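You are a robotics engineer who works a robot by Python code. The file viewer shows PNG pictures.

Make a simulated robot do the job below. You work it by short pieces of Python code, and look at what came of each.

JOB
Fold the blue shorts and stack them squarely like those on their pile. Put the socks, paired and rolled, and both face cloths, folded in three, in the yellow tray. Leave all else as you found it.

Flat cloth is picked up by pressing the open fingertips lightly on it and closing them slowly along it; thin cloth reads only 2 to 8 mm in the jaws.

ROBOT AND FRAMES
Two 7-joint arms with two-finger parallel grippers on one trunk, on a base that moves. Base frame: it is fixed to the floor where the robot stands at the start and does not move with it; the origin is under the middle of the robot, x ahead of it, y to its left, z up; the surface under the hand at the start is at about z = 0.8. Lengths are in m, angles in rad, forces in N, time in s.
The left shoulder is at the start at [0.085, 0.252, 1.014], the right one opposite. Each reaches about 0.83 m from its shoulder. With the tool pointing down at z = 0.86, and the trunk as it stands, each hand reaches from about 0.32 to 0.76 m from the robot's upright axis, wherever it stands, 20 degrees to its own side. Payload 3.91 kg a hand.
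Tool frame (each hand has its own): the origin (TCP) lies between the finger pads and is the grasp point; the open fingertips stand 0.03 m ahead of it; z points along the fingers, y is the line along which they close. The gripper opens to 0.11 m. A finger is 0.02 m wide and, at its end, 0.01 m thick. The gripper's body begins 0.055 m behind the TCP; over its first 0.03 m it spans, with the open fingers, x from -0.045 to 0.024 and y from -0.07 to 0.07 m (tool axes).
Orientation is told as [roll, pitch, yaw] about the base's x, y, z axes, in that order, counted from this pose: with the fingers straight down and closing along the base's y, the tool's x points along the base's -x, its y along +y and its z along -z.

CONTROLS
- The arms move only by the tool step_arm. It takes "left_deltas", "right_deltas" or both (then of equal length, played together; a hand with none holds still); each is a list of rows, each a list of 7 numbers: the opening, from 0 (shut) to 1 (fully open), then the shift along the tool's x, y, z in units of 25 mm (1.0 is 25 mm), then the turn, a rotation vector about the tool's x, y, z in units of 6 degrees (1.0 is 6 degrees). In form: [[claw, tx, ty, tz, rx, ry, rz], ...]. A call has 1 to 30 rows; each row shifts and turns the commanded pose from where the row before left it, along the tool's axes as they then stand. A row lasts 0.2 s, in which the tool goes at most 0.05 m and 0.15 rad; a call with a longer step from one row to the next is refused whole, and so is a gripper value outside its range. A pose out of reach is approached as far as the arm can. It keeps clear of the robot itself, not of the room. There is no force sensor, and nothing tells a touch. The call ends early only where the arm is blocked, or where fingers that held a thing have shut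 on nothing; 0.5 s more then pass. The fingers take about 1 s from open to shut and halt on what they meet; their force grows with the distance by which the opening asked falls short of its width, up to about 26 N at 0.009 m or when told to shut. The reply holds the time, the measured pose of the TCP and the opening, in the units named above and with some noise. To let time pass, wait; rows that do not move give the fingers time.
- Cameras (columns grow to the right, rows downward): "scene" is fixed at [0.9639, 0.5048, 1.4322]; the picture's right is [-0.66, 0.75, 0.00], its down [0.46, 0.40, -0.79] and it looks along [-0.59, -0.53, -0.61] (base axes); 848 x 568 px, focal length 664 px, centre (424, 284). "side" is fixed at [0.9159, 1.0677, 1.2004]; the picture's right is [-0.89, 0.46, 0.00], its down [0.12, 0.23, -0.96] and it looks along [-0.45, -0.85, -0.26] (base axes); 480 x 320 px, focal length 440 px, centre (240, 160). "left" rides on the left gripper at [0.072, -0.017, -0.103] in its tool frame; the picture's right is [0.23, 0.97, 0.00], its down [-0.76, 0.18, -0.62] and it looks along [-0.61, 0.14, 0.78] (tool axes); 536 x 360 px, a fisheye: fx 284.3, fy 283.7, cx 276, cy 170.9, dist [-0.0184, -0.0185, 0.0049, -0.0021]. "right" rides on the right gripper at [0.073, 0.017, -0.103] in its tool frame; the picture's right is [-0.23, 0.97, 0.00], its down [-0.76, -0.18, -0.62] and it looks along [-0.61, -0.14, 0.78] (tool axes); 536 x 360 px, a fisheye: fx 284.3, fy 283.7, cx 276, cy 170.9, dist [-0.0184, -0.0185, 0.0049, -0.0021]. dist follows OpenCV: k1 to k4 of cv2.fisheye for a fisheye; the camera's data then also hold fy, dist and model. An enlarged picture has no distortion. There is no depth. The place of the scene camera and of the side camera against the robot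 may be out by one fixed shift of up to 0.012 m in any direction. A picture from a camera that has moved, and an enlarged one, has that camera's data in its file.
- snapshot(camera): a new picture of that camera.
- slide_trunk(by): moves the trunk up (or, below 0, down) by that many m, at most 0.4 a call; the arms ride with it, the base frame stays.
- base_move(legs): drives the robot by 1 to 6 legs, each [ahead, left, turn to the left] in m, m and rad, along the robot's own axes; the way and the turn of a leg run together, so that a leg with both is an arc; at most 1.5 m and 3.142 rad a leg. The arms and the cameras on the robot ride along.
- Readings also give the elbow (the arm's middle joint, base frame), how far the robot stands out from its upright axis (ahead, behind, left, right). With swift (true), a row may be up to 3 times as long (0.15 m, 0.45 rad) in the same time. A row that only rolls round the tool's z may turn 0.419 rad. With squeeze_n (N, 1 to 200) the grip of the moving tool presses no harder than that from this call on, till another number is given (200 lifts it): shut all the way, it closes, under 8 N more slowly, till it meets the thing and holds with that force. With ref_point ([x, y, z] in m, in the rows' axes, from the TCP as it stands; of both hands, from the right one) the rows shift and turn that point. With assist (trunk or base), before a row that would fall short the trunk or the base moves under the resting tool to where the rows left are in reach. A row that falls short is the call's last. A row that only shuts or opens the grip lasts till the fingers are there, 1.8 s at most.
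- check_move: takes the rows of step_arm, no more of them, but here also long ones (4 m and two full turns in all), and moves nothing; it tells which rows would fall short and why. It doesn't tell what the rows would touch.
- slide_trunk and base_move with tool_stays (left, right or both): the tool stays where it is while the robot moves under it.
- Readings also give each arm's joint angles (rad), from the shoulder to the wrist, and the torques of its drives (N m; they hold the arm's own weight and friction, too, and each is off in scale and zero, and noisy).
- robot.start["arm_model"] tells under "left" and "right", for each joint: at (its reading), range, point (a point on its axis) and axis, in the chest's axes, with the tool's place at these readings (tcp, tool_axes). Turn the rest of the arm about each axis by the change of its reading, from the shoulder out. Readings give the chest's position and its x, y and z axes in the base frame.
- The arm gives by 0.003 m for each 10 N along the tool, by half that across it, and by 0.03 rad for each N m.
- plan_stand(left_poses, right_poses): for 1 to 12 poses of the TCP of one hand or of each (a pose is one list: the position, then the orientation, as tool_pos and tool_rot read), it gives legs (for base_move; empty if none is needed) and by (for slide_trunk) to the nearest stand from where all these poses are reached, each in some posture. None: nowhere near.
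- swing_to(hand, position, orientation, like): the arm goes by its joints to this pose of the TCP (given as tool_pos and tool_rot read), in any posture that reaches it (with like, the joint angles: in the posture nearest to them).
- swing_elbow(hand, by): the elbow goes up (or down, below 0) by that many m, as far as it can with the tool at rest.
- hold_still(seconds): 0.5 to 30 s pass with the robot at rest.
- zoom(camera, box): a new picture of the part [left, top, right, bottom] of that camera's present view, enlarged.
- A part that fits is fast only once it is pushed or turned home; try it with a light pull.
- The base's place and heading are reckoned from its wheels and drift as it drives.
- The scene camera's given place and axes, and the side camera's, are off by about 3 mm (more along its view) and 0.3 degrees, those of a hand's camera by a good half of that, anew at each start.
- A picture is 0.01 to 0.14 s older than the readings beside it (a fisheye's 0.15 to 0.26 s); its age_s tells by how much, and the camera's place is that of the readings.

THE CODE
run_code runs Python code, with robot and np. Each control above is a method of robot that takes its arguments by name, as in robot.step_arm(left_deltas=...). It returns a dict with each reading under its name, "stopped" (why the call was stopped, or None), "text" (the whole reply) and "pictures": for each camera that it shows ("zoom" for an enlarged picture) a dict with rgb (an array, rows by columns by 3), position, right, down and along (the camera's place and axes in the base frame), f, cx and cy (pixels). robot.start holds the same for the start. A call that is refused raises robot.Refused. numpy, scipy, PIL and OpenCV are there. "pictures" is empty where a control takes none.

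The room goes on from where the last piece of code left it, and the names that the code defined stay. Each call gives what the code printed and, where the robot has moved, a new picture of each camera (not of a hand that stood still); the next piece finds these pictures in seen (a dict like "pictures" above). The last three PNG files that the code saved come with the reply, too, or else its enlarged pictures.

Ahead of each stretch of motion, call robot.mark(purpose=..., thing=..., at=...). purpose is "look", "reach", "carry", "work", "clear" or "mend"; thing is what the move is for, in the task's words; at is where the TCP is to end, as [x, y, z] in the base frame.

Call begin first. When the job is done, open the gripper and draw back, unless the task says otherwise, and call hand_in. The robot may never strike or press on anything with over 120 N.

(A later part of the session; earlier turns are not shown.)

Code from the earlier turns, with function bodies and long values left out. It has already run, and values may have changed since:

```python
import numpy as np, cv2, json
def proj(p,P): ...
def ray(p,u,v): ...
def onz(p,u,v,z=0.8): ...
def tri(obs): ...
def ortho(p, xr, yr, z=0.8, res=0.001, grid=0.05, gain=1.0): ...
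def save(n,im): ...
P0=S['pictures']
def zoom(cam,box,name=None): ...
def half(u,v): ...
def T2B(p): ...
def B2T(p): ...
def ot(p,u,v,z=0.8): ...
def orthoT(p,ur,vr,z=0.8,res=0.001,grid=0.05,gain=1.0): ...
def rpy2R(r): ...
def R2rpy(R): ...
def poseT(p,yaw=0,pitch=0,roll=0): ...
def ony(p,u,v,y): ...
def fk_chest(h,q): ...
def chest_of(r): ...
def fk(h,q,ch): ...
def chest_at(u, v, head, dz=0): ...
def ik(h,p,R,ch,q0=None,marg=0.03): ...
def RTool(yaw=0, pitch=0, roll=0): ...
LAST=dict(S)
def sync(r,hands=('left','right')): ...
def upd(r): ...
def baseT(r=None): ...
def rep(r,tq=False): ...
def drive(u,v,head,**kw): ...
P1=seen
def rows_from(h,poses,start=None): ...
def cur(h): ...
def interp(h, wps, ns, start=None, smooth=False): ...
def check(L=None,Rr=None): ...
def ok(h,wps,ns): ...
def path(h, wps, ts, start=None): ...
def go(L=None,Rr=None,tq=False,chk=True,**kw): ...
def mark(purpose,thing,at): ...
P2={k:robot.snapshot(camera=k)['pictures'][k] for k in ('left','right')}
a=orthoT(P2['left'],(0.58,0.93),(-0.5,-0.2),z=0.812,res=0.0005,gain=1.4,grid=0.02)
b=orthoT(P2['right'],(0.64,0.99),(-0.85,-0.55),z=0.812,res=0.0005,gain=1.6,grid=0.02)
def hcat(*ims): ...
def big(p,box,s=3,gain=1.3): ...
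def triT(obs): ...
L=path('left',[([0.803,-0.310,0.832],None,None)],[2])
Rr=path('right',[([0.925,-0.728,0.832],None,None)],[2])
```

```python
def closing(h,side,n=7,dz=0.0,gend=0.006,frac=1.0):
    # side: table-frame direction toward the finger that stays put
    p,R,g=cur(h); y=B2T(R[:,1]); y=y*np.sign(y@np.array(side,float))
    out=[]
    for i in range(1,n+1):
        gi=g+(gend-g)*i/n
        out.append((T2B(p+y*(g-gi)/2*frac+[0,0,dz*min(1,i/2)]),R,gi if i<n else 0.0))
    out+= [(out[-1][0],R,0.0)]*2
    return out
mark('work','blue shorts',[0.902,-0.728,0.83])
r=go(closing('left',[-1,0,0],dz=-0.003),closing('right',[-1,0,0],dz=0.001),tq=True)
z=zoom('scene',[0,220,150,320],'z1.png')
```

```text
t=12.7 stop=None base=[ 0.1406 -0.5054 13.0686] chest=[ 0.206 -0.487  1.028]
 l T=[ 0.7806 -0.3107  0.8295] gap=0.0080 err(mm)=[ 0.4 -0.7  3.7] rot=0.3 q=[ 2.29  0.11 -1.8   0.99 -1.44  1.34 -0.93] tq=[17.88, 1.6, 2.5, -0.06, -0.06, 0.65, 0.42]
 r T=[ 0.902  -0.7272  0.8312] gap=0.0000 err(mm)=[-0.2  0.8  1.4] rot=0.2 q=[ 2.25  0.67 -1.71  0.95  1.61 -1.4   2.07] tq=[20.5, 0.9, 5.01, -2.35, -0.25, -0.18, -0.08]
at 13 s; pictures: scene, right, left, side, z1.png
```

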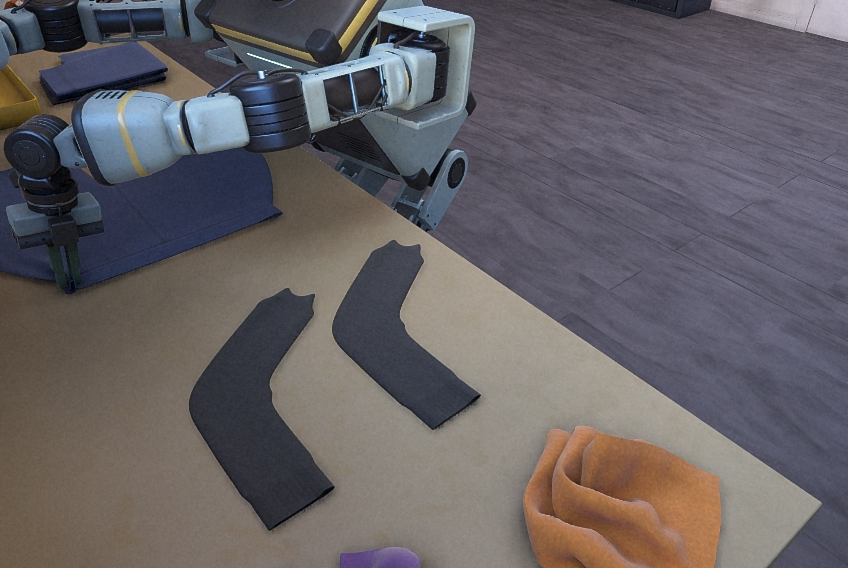

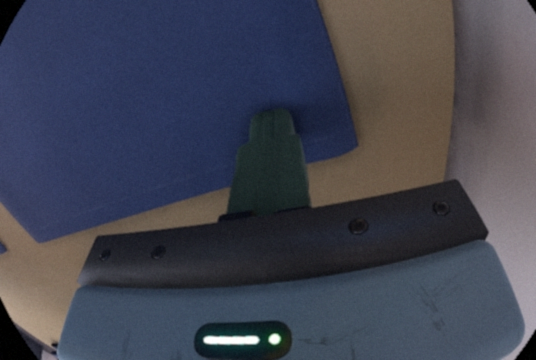

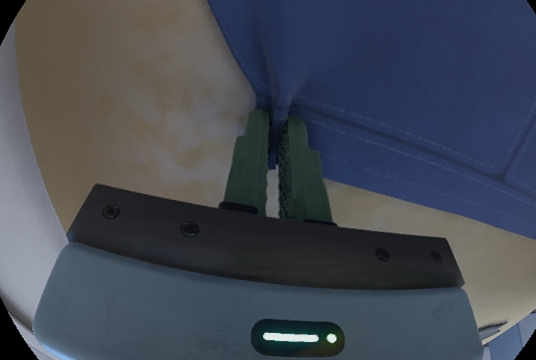

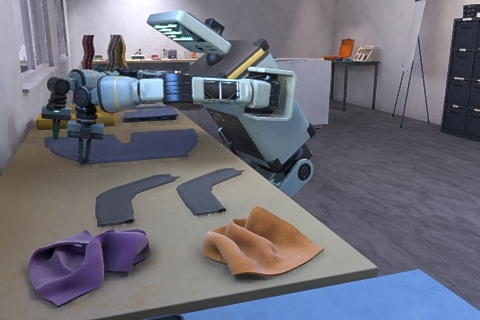

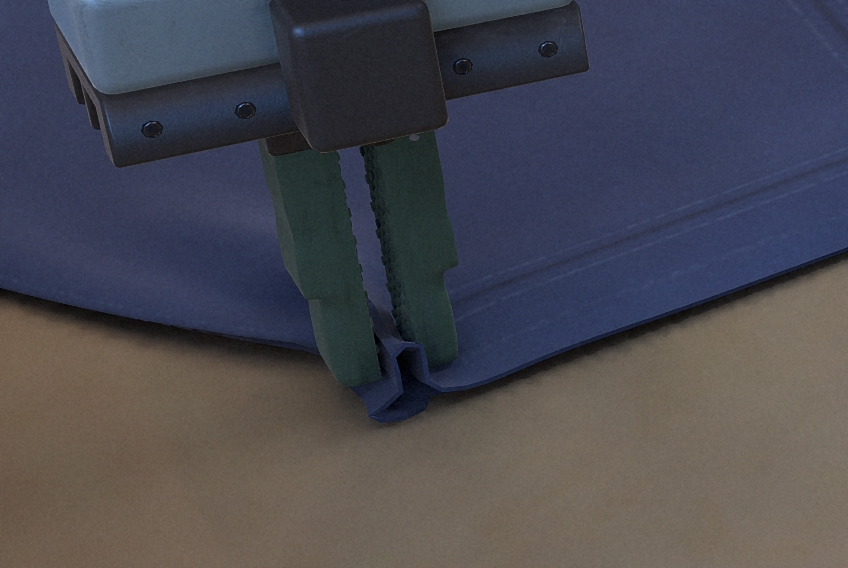

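```python
p=robot.snapshot(camera='right')['pictures']['right']
save('o1.png',hcat(orthoT(p,(0.82,0.99),(-0.80,-0.62),z=0.803,res=0.0003,gain=1.8,grid=0.02),big(p,(180,0,420,200),3,1.8)))
for uu in (0.918,0.921,0.924,0.927):
    print(uu,ok('right',[([0.91,-0.728,0.845],RTool(-90,4),0.05),([uu,-0.728,0.838],RTool(-90,0),0.05),([uu,-0.728,0.828],None,None)],[3,2,2])[0])
```

```text
0.918 True
0.921 True
0.924 True
0.927 False
at 13 s; pictures: scene, side, o1.png
```

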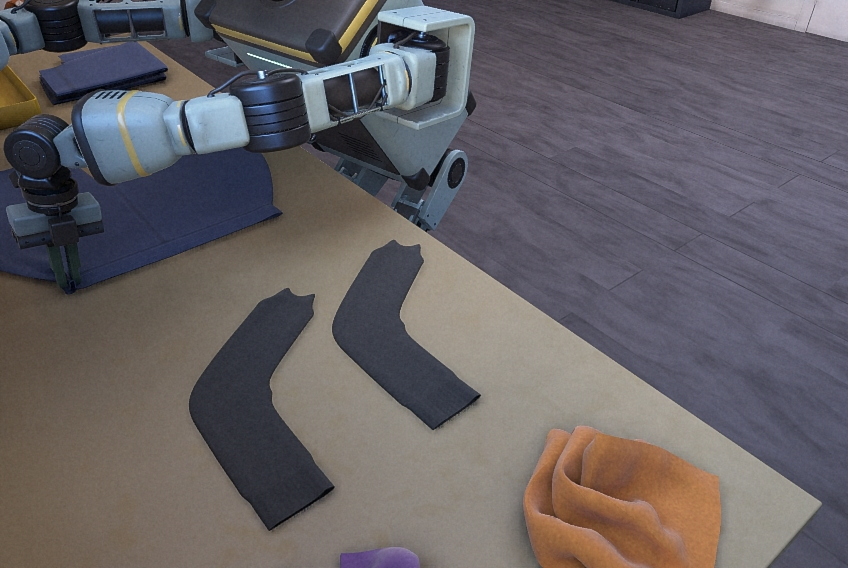

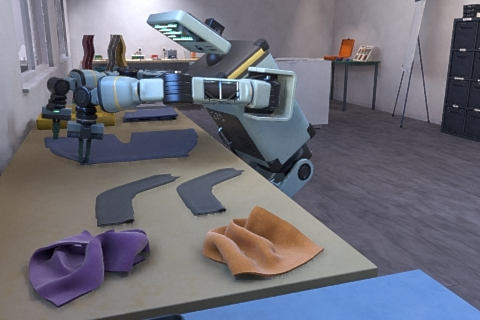

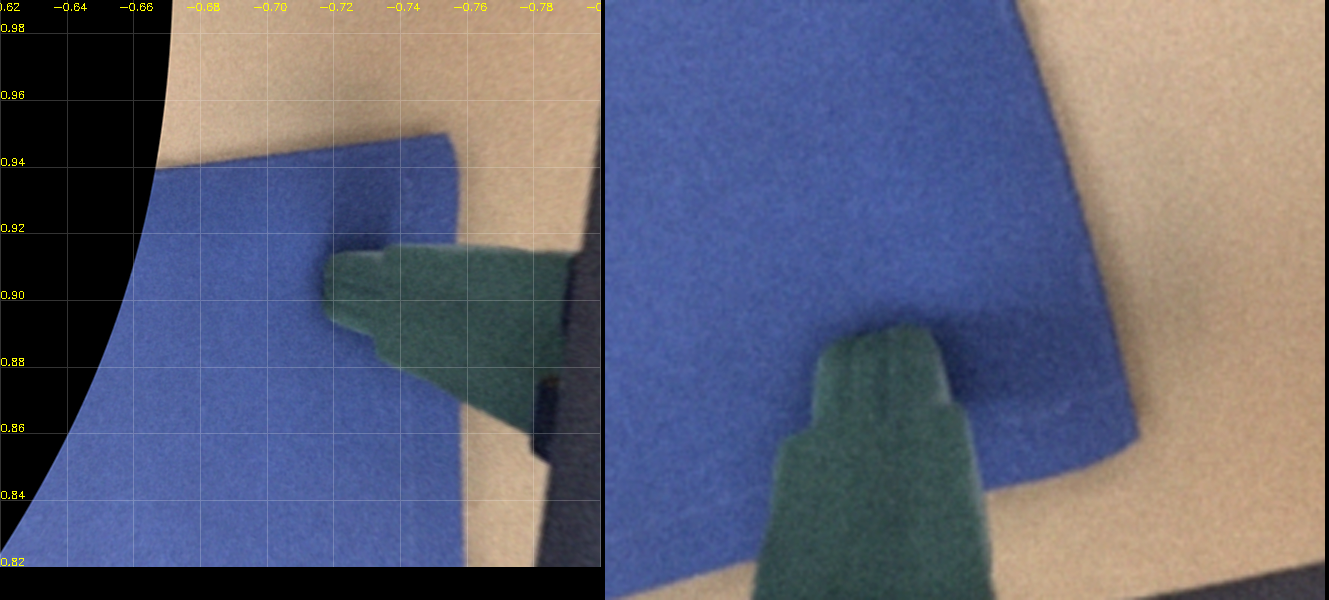

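```python
mark('mend','blue shorts',[0.903,-0.728,0.827])
Rr=path('right',[([0.908,-0.728,0.846],RTool(-90,4),0.03),([0.915,-0.728,0.838],RTool(-90,0),0.04),([0.915,-0.728,0.8265],None,None)],[2,4,7])
r=go(None,Rr,tq=True)
r=go(None,closing('right',[-1,0,0],n=7,frac=0.7),tq=True)
```

```text
t=14.3 stop=None base=[ 0.1406 -0.5054 13.0686] chest=[ 0.205 -0.487  1.028]
 l T=[ 0.7799 -0.3104  0.8294] gap=0.0077 err(mm)=[-0.3 -0.4  3.6] rot=0.3 q=[ 2.29  0.11 -1.8   0.99 -1.44  1.34 -0.93] tq=[18.09, 0.78, 3.35, -0.6, -0.12, 0.53, 0.41]
 r T=[ 0.9145 -0.7277  0.8307] gap=0.0403 err(mm)=[-0.5  0.3  4.2] rot=0.1 q=[ 2.21  0.44 -1.68  0.46  1.67 -1.55  1.81] tq=[19.21, 0.09, 2.4, -1.48, -0.14, 0.24, -0.04]
t=16.3 stop=None base=[ 0.1406 -0.5054 13.0686] chest=[ 0.206 -0.487  1.028]
 l T=[ 0.7799 -0.3103  0.8294] gap=0.0077 err(mm)=[-0.4 -0.3  3.6] rot=0.3 q=[ 2.29  0.11 -1.8   0.99 -1.44  1.34 -0.93] tq=[17.45, 1.15, 3.11, -0.88, -0.09, 0.58, 0.33]
 r T=[ 0.9028 -0.7269  0.831 ] gap=0.0035 err(mm)=[-0.3  1.1  4.5] rot=0.6 q=[ 2.22  0.55 -1.68  0.68  1.66 -1.54  1.93] tq=[18.64, 1.75, 3.22, -1.58, -0.37, -0.06, -0.02]
at 16 s; pictures: scene, right, side
```

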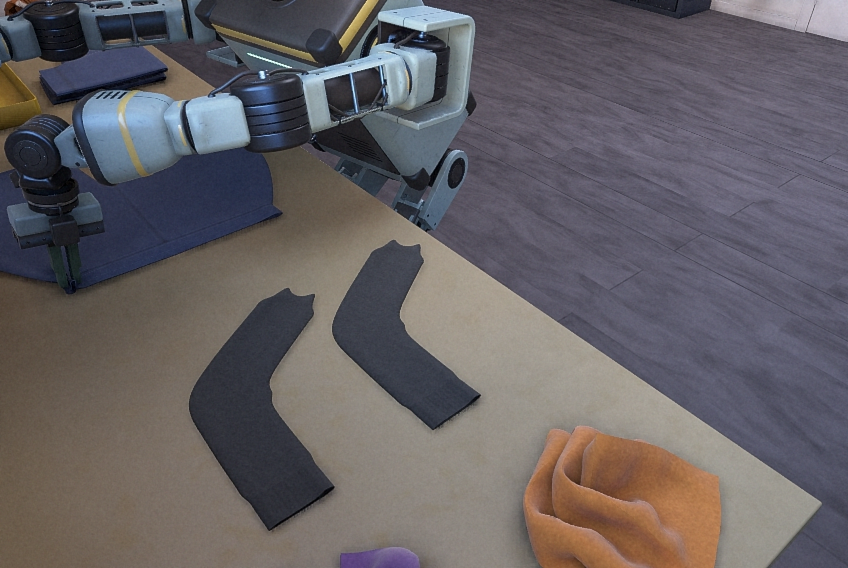

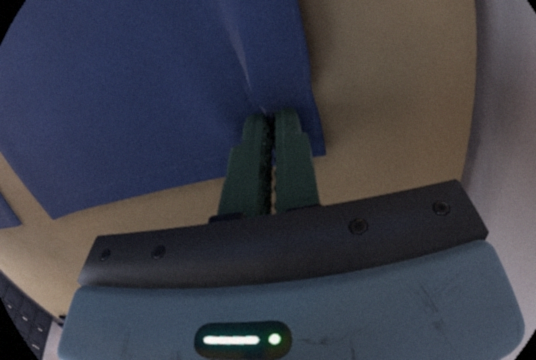

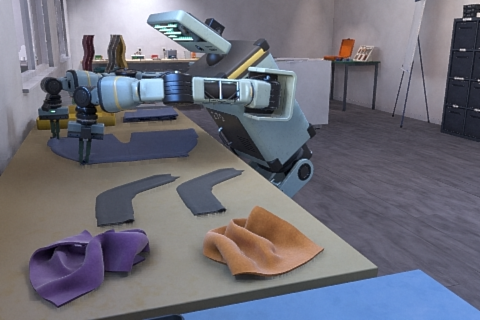

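```python
def tcp_from_tip(tip,R): return np.array(tip,float)-0.03*B2T(R[:,2])
def tip_of(h): p,R,g=cur(h); return p+0.03*B2T(R[:,2])
def arc_xh(s,p=1.3,k=0.88):
    # s 0..1 along the fold; x +1..-1
    th=np.pi*s; c,sn=np.cos(th),np.sin(th); rr=(abs(c)**p+abs(sn)**p)**(-1/p)
    return rr*c,k*rr*sn
def sarc(s,p=1.3,k=0.88):
    # rounded apex
    x,_=arc_xh(s,p,k); xe=np.sqrt(x*x+0.02)/np.sqrt(1.02)
    return x,k*max(0,1-xe**p)**(1/p)*1.04
UC=0.626
tl,tr=tip_of('left'),tip_of('right'); print(tl,tr)
dL,dR=tl[0]-UC,tr[0]-UC
def fold1(s0,s1,n,pit0,pit1):
    L=[];Rr=[]
    for i in range(1,n+1):
        f=i/n; s=s0+(s1-s0)*f; x,hh=sarc(s)
        for out,d,t,yaw,p0 in((L,dL,tl,90,pit0[0]),(Rr,dR,tr,-90,pit0[1])):
            R=RTool(yaw,p0+(pit1-p0)*f)
            out.append((T2B(tcp_from_tip([UC+d*x,t[1],0.802+d*hh],R)),R,0.0))
    return L,Rr
L,Rr=fold1(0,0.58,18,(8,0),15)
print(np.round([B2T(x[0]) for x in Rr],3))
mark('work','blue shorts',B2T(Rr[-1][0]))
r=go(L,Rr)
z=zoom('side',[30,60,230,193]); save('z1.png',cv2.resize(z['rgb'],None,fx=2,fy=2,interpolation=cv2.INTER_CUBIC))
```

```text
[ 0.78439903 -0.31        0.79609098] [ 0.9031 -0.728   0.7965]
[[ 0.892 -0.728  0.856]
 [ 0.878 -0.728  0.879]
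 [ 0.862 -0.728  0.899]
 [ 0.846 -0.728  0.918]
 [ 0.83  -0.728  0.935]
 [ 0.814 -0.728  0.951]
 [ 0.798 -0.728  0.967]
 [ 0.781 -0.728  0.981]
 [ 0.764 -0.728  0.996]
 [ 0.746 -0.728  1.01 ]
 [ 0.727 -0.728  1.023]
 [ 0.706 -0.728  1.036]
 [ 0.684 -0.728  1.049]
 [ 0.66  -0.728  1.06 ]
 [ 0.634 -0.728  1.068]
 [ 0.606 -0.728  1.068]
 [ 0.579 -0.728  1.061]
 [ 0.555 -0.728  1.049]]
t=20.4 stop=None base=[ 0.1405 -0.5054 13.0686] chest=[ 0.207 -0.487  1.026]
 l T=[ 0.5823 -0.3096  0.955 ] gap=0.0049 err(mm)=[ 0.1  0.4 -0.6] rot=0.3 q=[ 2.66  0.55 -1.72  2.01 -1.4   1.4  -0.35]
 r T=[ 0.5553 -0.7275  1.0482] gap=0.0032 err(mm)=[ 0.1  0.5 -0.9] rot=0.2 q=[ 2.79  1.23 -1.38  2.31  2.   -1.92  2.94]
at 20 s; pictures: scene, right, left, side, z1.png
```

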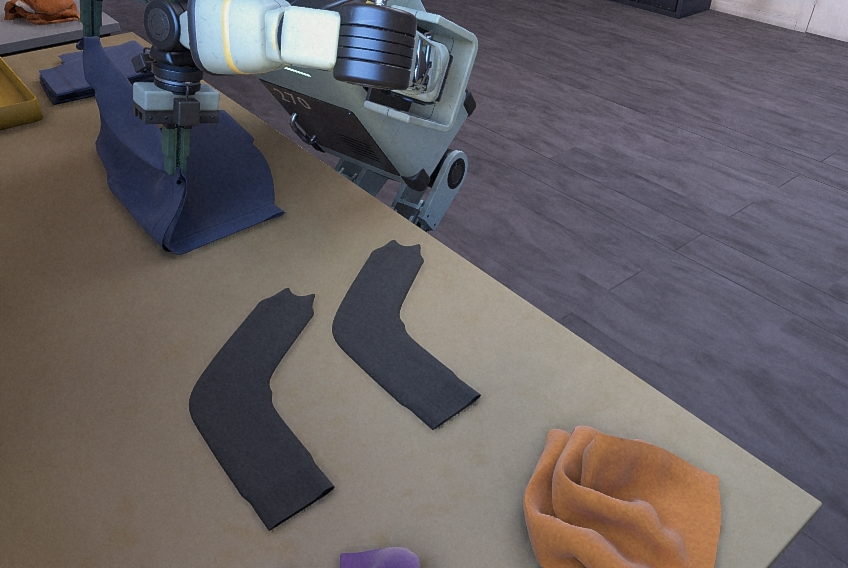

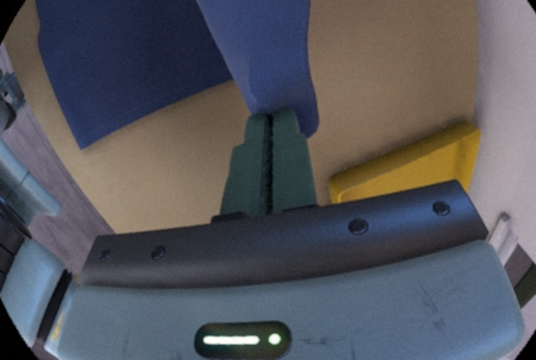

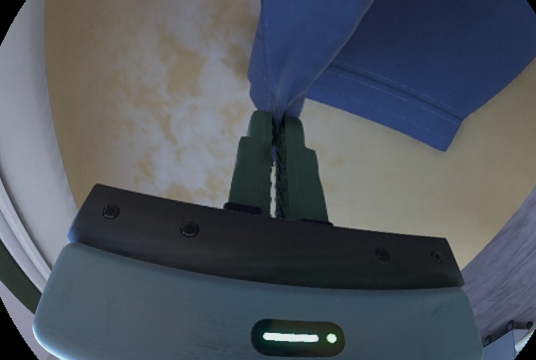

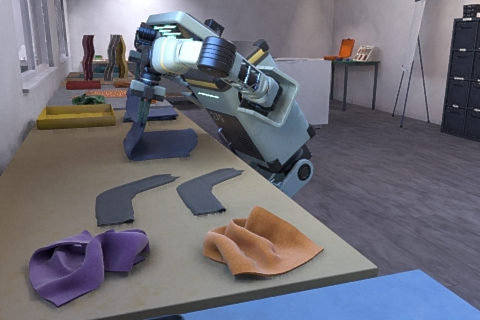

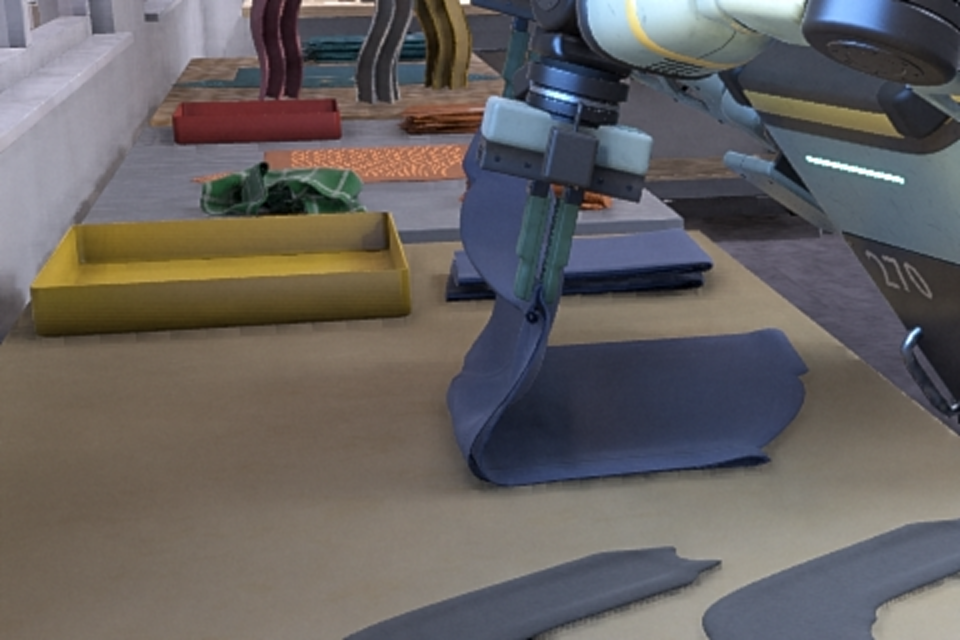

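```python
def ikpath(h,poses,ch,q0=None,step=3):
    q=np.array(LAST[h+'_joint angles'] if q0 is None else q0)
    for i,(p,R,g) in enumerate(poses):
        if i%step==0 or i==len(poses)-1:
            q,e,er=ik(h,p,R,ch,q)
            _,_,pts=fk(h,q,ch)
            print(h[0],i,np.round(B2T(p),3),round(e,3),round(er,2),np.round(q,2),'elbow',np.round(B2T(pts[3]),2))
L,Rr=fold1(0.58,1.0,14,(15,15),45)
ch=chest_at(-0.11,-0.52,0)
ikpath('left',L,ch,step=6); ikpath('right',Rr,ch,step=6)
mark('work','blue shorts',cur('right')[0])
r=drive(-0.11,-0.52,0,tool_stays='both')
```

```text
l 0 [ 0.57  -0.31   0.949] 0.0 0.0 [ 2.53  0.52 -1.8   1.27 -1.47  1.38 -0.83] elbow [ 0.26 -0.13  1.11]
l 6 [ 0.507 -0.31   0.901] 0.0 0.0 [ 2.5   0.75 -1.83  1.82 -1.83  1.23 -0.43] elbow [ 0.23 -0.06  1.09]
l 12 [ 0.453 -0.31   0.837] 0.0 0.0 [ 2.34  0.88 -1.88  2.17 -2.36  1.22 -0.06] elbow [ 0.21 -0.03  1.04]
l 13 [ 0.446 -0.31   0.823] 0.0 0.0 [ 2.3   0.88 -1.9   2.21 -2.47  1.23 -0.01] elbow [ 0.21 -0.03  1.03]
r 0 [ 0.534 -0.728  1.037] 0.0 0.0 [ 2.57  0.55 -1.57  1.32  1.63 -1.63  2.34] elbow [ 0.25 -0.92  1.13]
r 6 [ 0.428 -0.728  0.955] 0.0 0.0 [ 2.48  0.87 -1.58  2.09  1.35 -1.48  2.8 ] elbow [ 0.2  -1.01  1.08]
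r 12 [ 0.338 -0.728  0.847] 0.018 0.06 [ 1.79  0.93 -1.24  2.48  0.75 -1.69  2.97] elbow [ 0.19 -1.02  0.94]
r 13 [ 0.328 -0.728  0.823] 0.027 0.08 [ 1.58  0.88 -1.14  2.48  0.58 -1.74  2.91] elbow [ 0.17 -1.01  0.89]
t=26.1 stop=None base=[-0.1132 -0.5209  0.1197] chest=[-0.041 -0.516  1.025]
 l T=[ 0.5822 -0.3069  0.9548] gap=0.0049 err(mm)=[0. 0. 0.] rot=0.0 q=[ 2.5   0.45 -1.77  1.13 -1.45  1.44 -0.91]
 r T=[ 0.5567 -0.7245  1.0489] gap=0.0032 err(mm)=[0. 0. 0.] rot=0.0 q=[ 2.55  0.45 -1.53  1.1   1.62 -1.69  2.22]
at 26 s; pictures: scene, side
```

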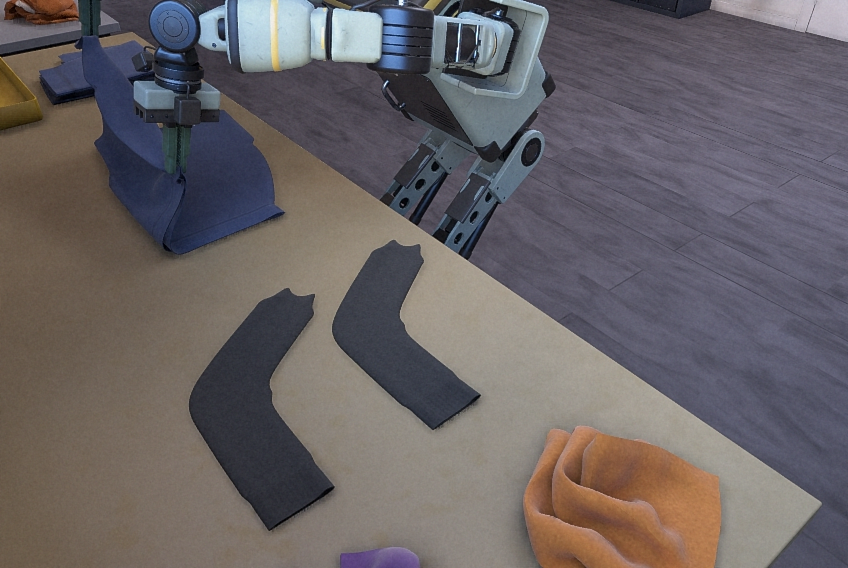

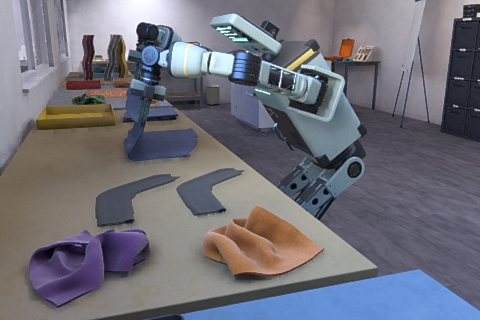

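```python
def fold1b(s0,s1,n,p0,p1):
    L=[];Rr=[]
    for i in range(1,n+1):
        f=i/n; s=s0+(s1-s0)*f; x,hh=sarc(s)
        for k,(out,d,t,yaw) in enumerate(((L,dL,tl,90),(Rr,dR,tr,-90))):
            R=RTool(yaw,p0[k]+(p1[k]-p0[k])*f)
            out.append((T2B(tcp_from_tip([UC+d*x,t[1],0.802+d*hh+0.012*f],R)),R,0.0))
    return L,Rr
for pr in (35,30,25,20):
    L,Rr=fold1b(0.58,1.0,15,(15,15),(40,pr))
    t=robot.check_move(left_deltas=rows_from('left',L),right_deltas=rows_from('right',Rr))['text']; print(pr,t[:150])
    if 'fall short' not in t: break
L,Rr=fold1b(0.58,0.965,14,(15,15),(40,pr))
mark('work','blue shorts',B2T(Rr[-1][0]))
r=go(L,Rr)
print(tip_of('left'),tip_of('right'))
z=zoom('scene',[70,80,370,280],'z1.png')
z=zoom('side',[110,95,230,175]); save('z2.png',cv2.resize(z['rgb'],None,fx=2,fy=2,interpolation=cv2.INTER_CUBIC))
```

```text
35 right hand would fall short: row 15 (row 15: joint 4, 7 at its end (1 is at the shoulder); short by 0.009 m and 0.017 rad; the last pose is in reach w
30 every row is in reach
t=30.0 stop=None base=[-0.1133 -0.5209  0.1197] chest=[-0.041 -0.517  1.025]
 l T=[ 0.4546 -0.3104  0.8525] gap=0.0049 err(mm)=[-0.4 -0.4  0.4] rot=0.2 q=[ 2.44  0.84 -1.93  2.14 -2.22  1.19 -0.09]
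 r T=[ 0.3453 -0.7286  0.867 ] gap=0.0028 err(mm)=[-0.2 -0.6  0.6] rot=0.3 q=[ 2.15  0.99 -1.47  2.44  1.1  -1.56  3.01]
[ 0.47421331 -0.31        0.82910107] [ 0.36046748 -0.728       0.8404175 ]
at 30 s; pictures: scene, right, left, side, z1.png, z2.png
```

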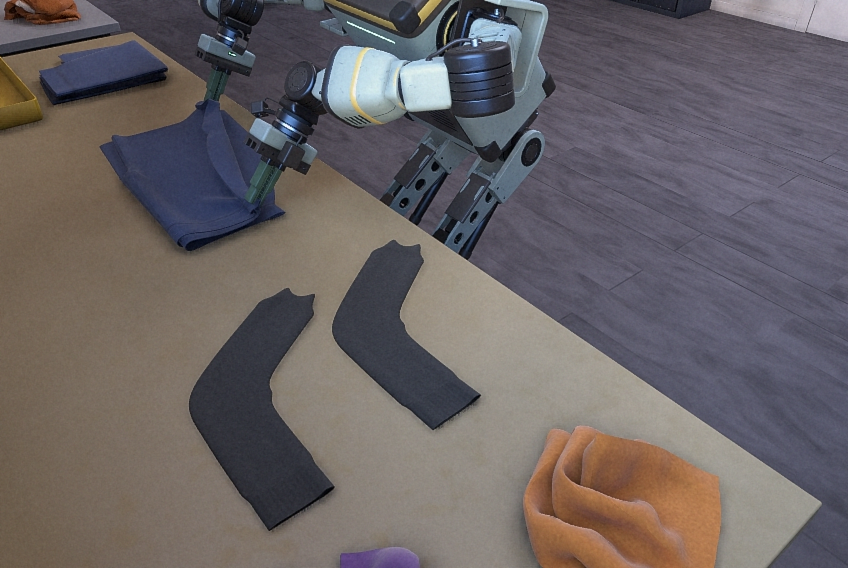

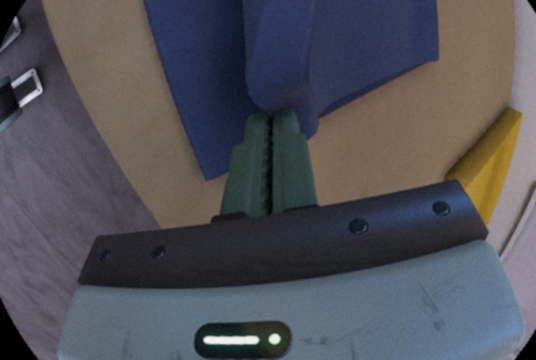

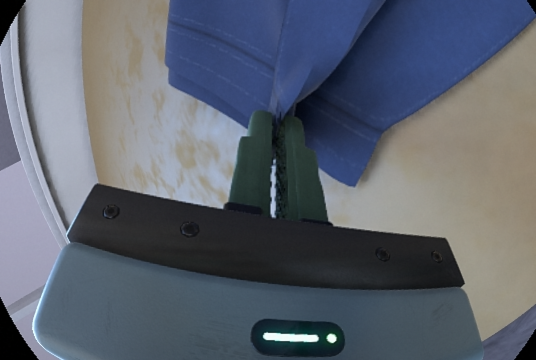

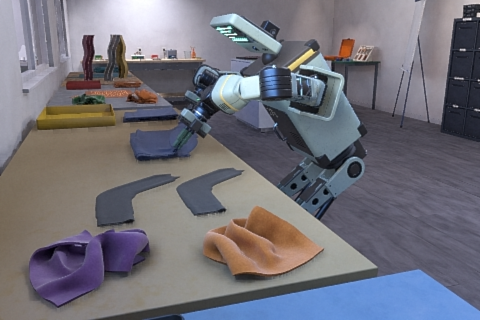

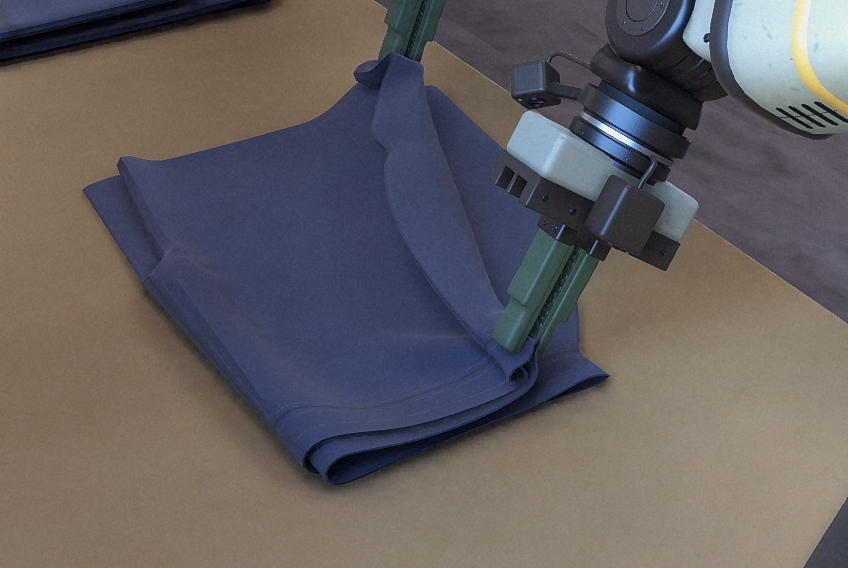

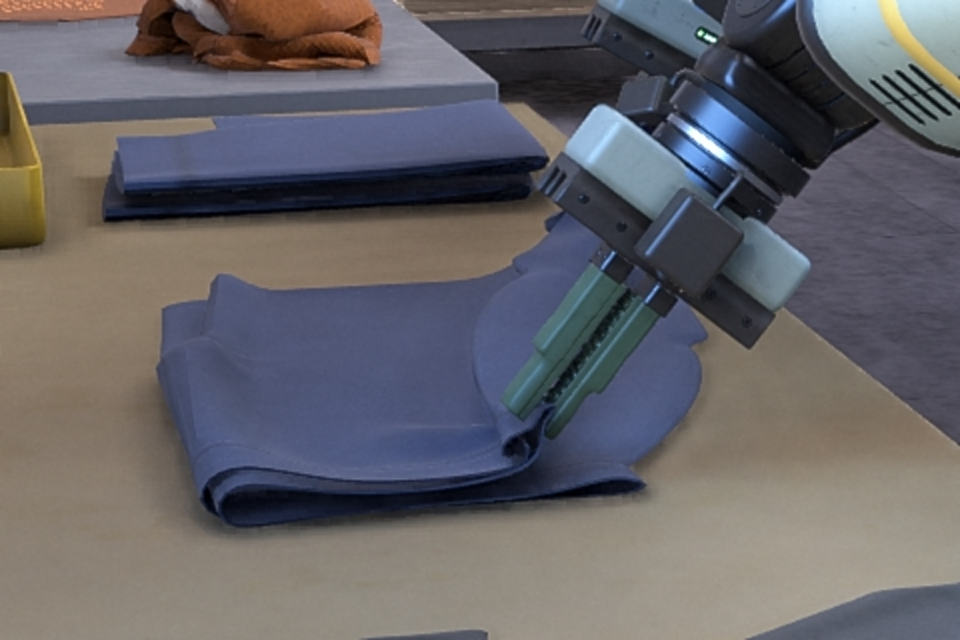

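```python
za=zoom('scene',[70,80,370,280]); zb=z
print('top inner hem',triT([(za,122,158),(zb,*half(218,275))]))
print('bot inner hem',triT([(za,84,189),(zb,*half(163,305))]))
print('bot waist outer',triT([(za,608,376),(zb,*half(646,485))]))
print('inner loop',triT([(za,326,470),(zb,*half(219,510))]))
print('outer loop',triT([(za,304,463),(zb,*half(202,497))]))
print('tab',triT([(za,513,376),(zb,*half(508,449))]))
print('crotch',triT([(za,143,282),(zb,*half(157,368))]))
pl=robot.snapshot(camera='left')['pictures']['left']; pr_=robot.snapshot(camera='right')['pictures']['right']
save('o1.png',hcat(orthoT(pl,(0.28,0.68),(-0.5,-0.22),z=0.803,res=0.0006,gain=1.3,grid=0.02),orthoT(pr_,(0.28,0.68),(-0.85,-0.57),z=0.803,res=0.0006,gain=1.5,grid=0.02)))
```

```text
top inner hem (array([ 0.5632, -0.78  ,  0.8181]), array([0.0046, 0.0046]))
bot inner hem (array([ 0.5947, -0.7822,  0.8019]), array([0.0039, 0.0039]))
bot waist outer (array([ 0.4207, -0.2948,  0.8048]), array([0.0031, 0.0031]))
inner loop (array([ 0.6059, -0.3003,  0.8074]), array([0.0043, 0.0043]))
outer loop (array([ 0.6129, -0.3122,  0.8101]), array([0.0031, 0.0031]))
tab (array([ 0.4806, -0.3011,  0.8245]), array([0.0032, 0.0032]))
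crotch (array([ 0.6108, -0.6017,  0.8056]), array([0.0038, 0.0038]))
at 31 s; pictures: o1.png
```

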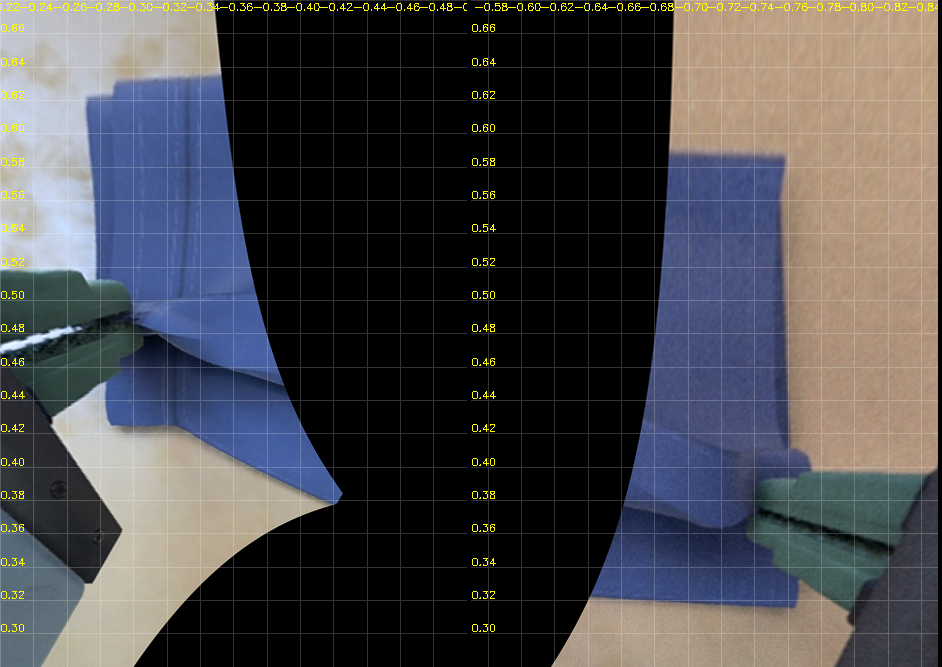

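```python
RL=RTool(90,50); RR=RTool(-90,32)
mark('work','blue shorts',tcp_from_tip([0.368,-0.728,0.822],RR))
L=path('left',[(tcp_from_tip([0.472,-0.309,0.824],RL),RL,0)],[3])
Rr=path('right',[(tcp_from_tip([0.368,-0.728,0.822],RR),RR,0)],[3])
r=go(L,Rr)
mark('clear','blue shorts',[0.35,-0.728,0.90])
pl0=cur('left')[0]; pr0=cur('right')[0]
L=path('left',[(pl0+[0,0,0.006],None,0.03),(pl0+[-0.015,0,0.012],None,0.045),(pl0+[-0.03,0,0.08],RTool(90,35),0.05)],[3,5,9])
Rr=path('right',[(pr0+[0,0,0.004],None,0.03),(pr0+[-0.008,0,0.012],RTool(-90,29),0.045),(pr0+[-0.005,0,0.08],RTool(-80,20),0.05)],[3,5,9])
r=go(L,Rr)
za=zoom('scene',[70,80,370,280],'z1.png')
zb=zoom('side',[110,95,230,175]); save('z2.png',cv2.resize(zb['rgb'],None,fx=2,fy=2,interpolation=cv2.INTER_CUBIC))
```

```text
t=31.6 stop=None base=[-0.1133 -0.5209  0.1197] chest=[-0.041 -0.516  1.025]
 l T=[ 0.448  -0.3089  0.8442] gap=0.0046 err(mm)=[-1.   0.1  0.9] rot=0.3 q=[ 2.38  0.87 -1.96  2.24 -2.54  1.23  0.06]
 r T=[ 0.3515 -0.7279  0.8482] gap=0.0028 err(mm)=[-0.6  0.1  0.8] rot=0.2 q=[ 2.09  0.99 -1.48  2.44  0.99 -1.55  3.01]
t=34.0 stop=None base=[-0.1133 -0.5209  0.1197] chest=[-0.041 -0.516  1.025]
 l T=[ 0.4188 -0.3096  0.9239] gap=0.0508 err(mm)=[-0.2 -0.6  0.6] rot=0.3 q=[ 2.62  0.88 -1.85  2.2  -1.91  1.31 -0.2 ]
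 r T=[ 0.346  -0.7283  0.9282] gap=0.0497 err(mm)=[-1.1 -0.3  0.8] rot=0.1 q=[ 2.26  0.93 -1.33  2.28  1.47 -1.7   2.72]
at 34 s; pictures: scene, right, left, side, z1.png, z2.png
```

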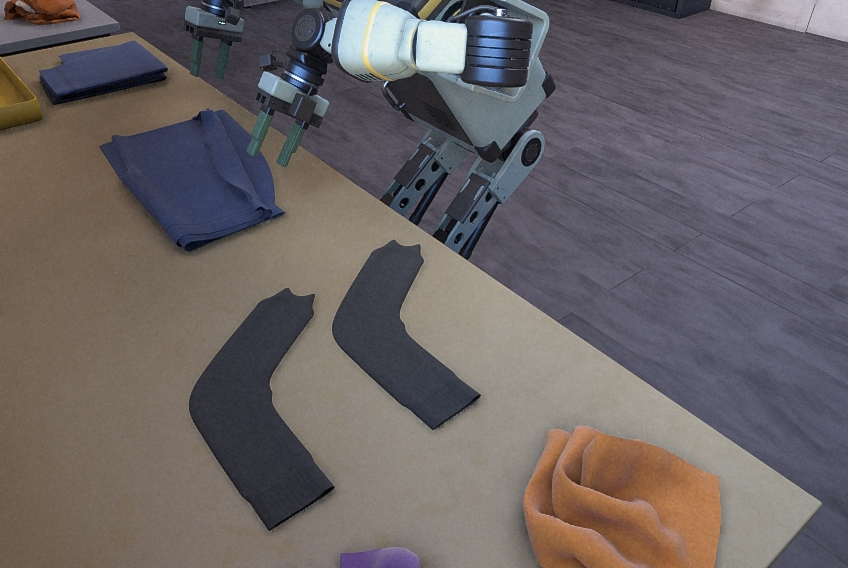

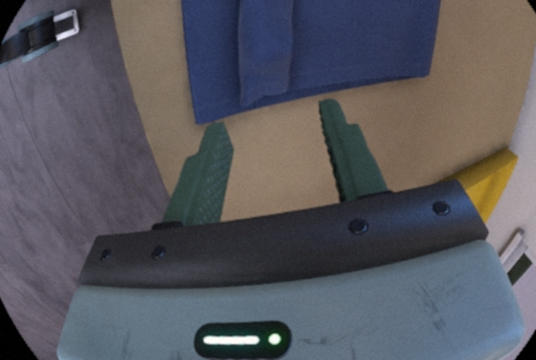

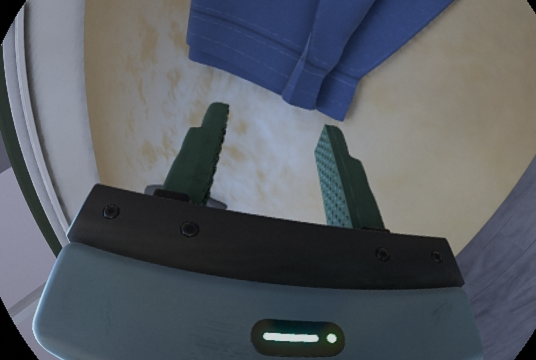

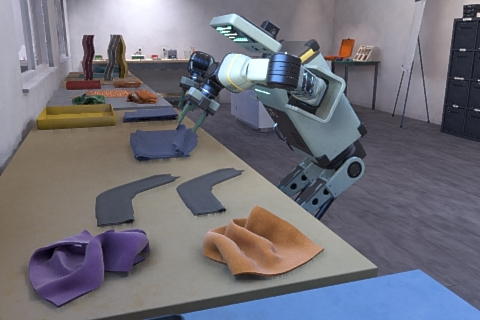

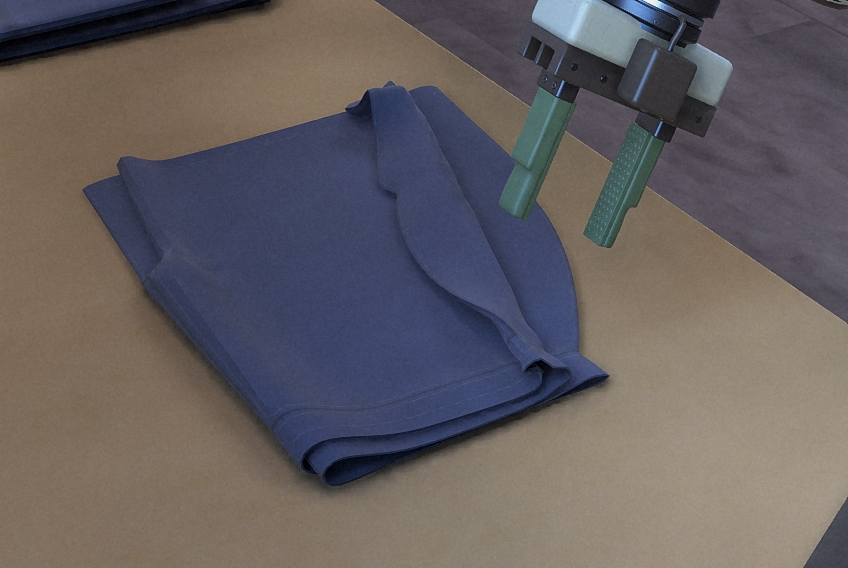

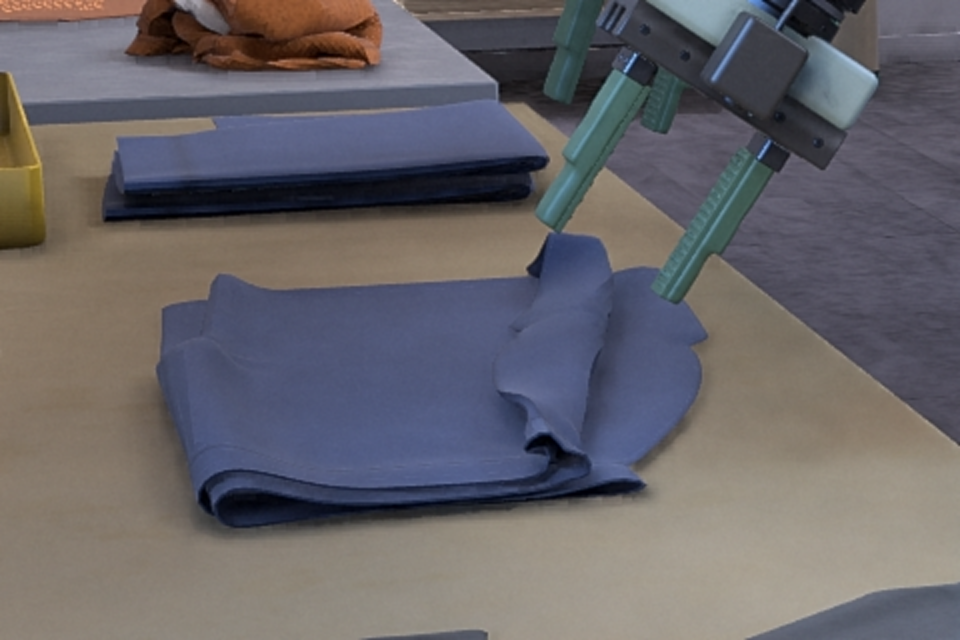

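```python
for n,a,b in [('waist tab',(524,370),(527,447)),('mid',(425,273),(497,385)),('notch',(397,195),(521,328)),('hem corner',(348,108),(529,268)),('low notch',(579,351),(631,466))]:
    print(n,triT([(za,*a),(zb,*half(*b))]))
pl=robot.snapshot(camera='left')['pictures']['left']; pr_=robot.snapshot(camera='right')['pictures']['right']
save('o1.png',hcat(orthoT(pl,(0.28,0.68),(-0.5,-0.22),z=0.815,res=0.0006,gain=1.3,grid=0.02),orthoT(pr_,(0.28,0.68),(-0.85,-0.57),z=0.815,res=0.0006,gain=1.5,grid=0.02)))
save('o2.png',orthoT(za,(0.26,0.68),(-0.85,-0.22),z=0.82,res=0.0007,gain=1.6,grid=0.05))
```

```text
waist tab (array([ 0.4717, -0.304 ,  0.824 ]), array([0.0032, 0.0032]))
mid (array([ 0.4568, -0.4818,  0.8119]), array([0.0028, 0.0028]))
notch (array([ 0.4244, -0.5982,  0.8153]), array([0.0036, 0.0036]))
hem corner (array([ 0.3899, -0.7689,  0.8142]), array([0.0049, 0.0049]))
low notch (array([ 0.4192, -0.336 ,  0.8035]), array([0.0031, 0.0031]))
at 34 s; pictures: o1.png, o2.png
```

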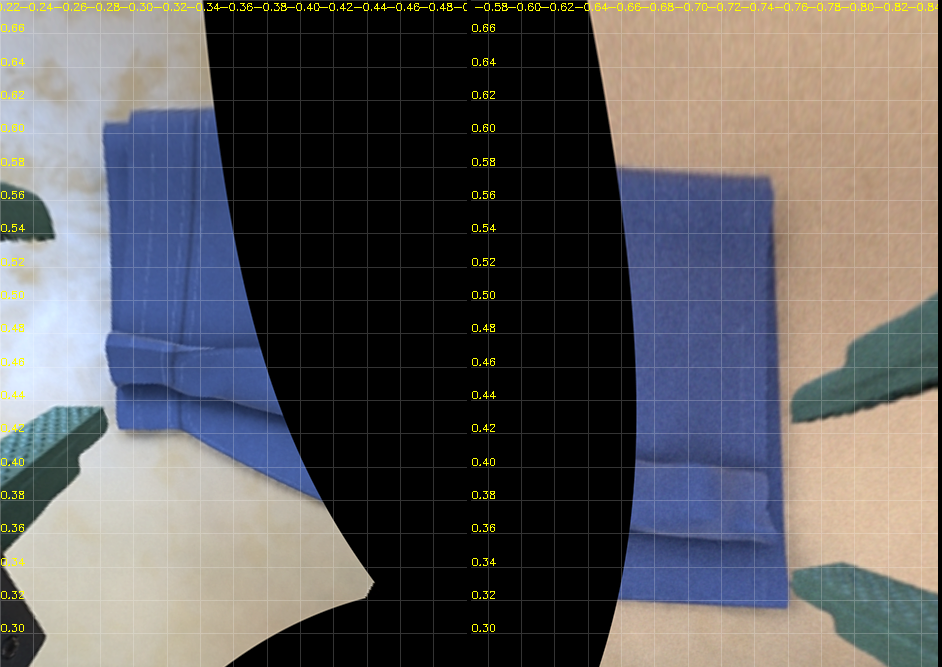

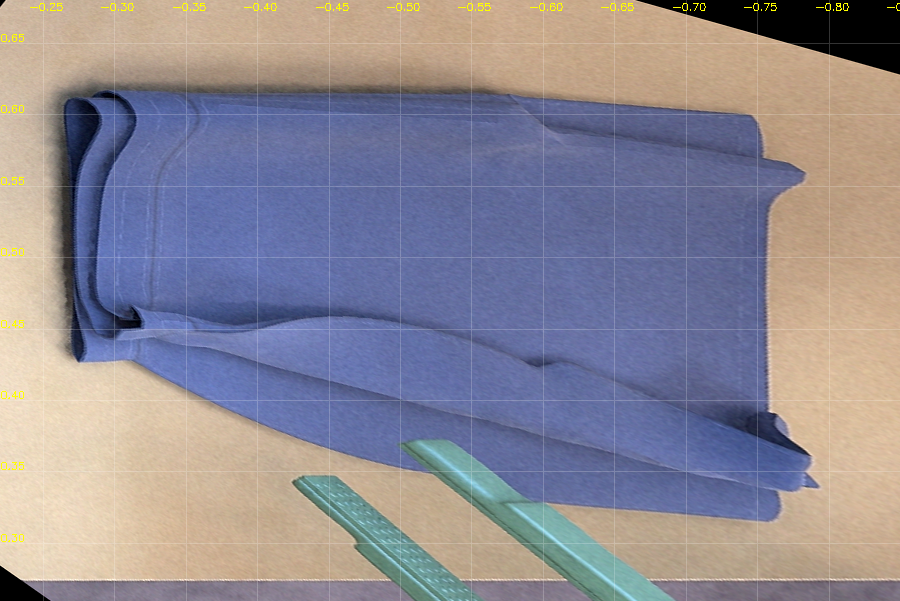

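```python
mark('mend','blue shorts',[0.33,-0.635,0.85])
Rs=RTool(-10,0)
L=path('left',[([0.485,-0.38,0.88],RTool(5,4),0.11),([0.497,-0.39,0.837],Rs,0.11)],[11,15])
Rr=path('right',[([0.44,-0.655,0.88],RTool(-18,3),0.11),([0.452,-0.645,0.839],Rs,0.11)],[11,15])
r=go(L,Rr,tq=True)
L=path('left',[([0.44,-0.383,0.837],None,None),([0.405,-0.378,0.842],None,None)],[5,8])
Rr=path('right',[([0.39,-0.637,0.839],None,None),([0.352,-0.632,0.844],None,None)],[5,8])
r=go(L,Rr,tq=True)
za=zoom('scene',[70,80,370,280],'z1.png')
zb=zoom('side',[110,95,230,175]); save('z2.png',cv2.resize(zb['rgb'],None,fx=2,fy=2,interpolation=cv2.INTER_CUBIC))
```

```text
t=37.5 stop=None base=[-0.1133 -0.5209  0.1197] chest=[-0.042 -0.516  1.026]
 l T=[ 0.4972 -0.3903  0.8376] gap=0.1099 err(mm)=[ 0.2 -0.3  0.6] rot=0.3 q=[ 2.36  0.39 -1.82  1.34 -1.36  1.43 -2.4 ] tq=[20.26, 0.37, 5.83, -1.28, -0.21, 0.15, 0.52]
 r T=[ 0.4517 -0.6458  0.8395] gap=0.1095 err(mm)=[-0.3 -0.8  0.5] rot=0.4 q=[ 2.15  0.5  -1.48  1.59  1.54 -1.64  1.26] tq=[19.79, 0.09, 7.57, -1.02, -0.09, -0.02, -0.07]
t=39.6 stop=None base=[-0.1133 -0.5209  0.1197] chest=[-0.042 -0.516  1.026]
 l T=[ 0.4042 -0.3778  0.8432] gap=0.1099 err(mm)=[-0.8  0.2  1.2] rot=0.2 q=[ 2.44  0.57 -1.85  1.8  -1.39  1.39 -2.14] tq=[16.79, -0.83, 6.76, -1.23, -0.22, 0.26, 0.26]
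 r T=[ 0.3511 -0.6327  0.8455] gap=0.1095 err(mm)=[-0.9 -0.7  1.5] rot=0.4 q=[ 2.14  0.59 -1.46  1.99  1.57 -1.66  1.58] tq=[16.79, 0.5, 6.83, -1.28, -0.21, 0.09, -0.06]
at 40 s; pictures: scene, right, left, side, z1.png, z2.png
```

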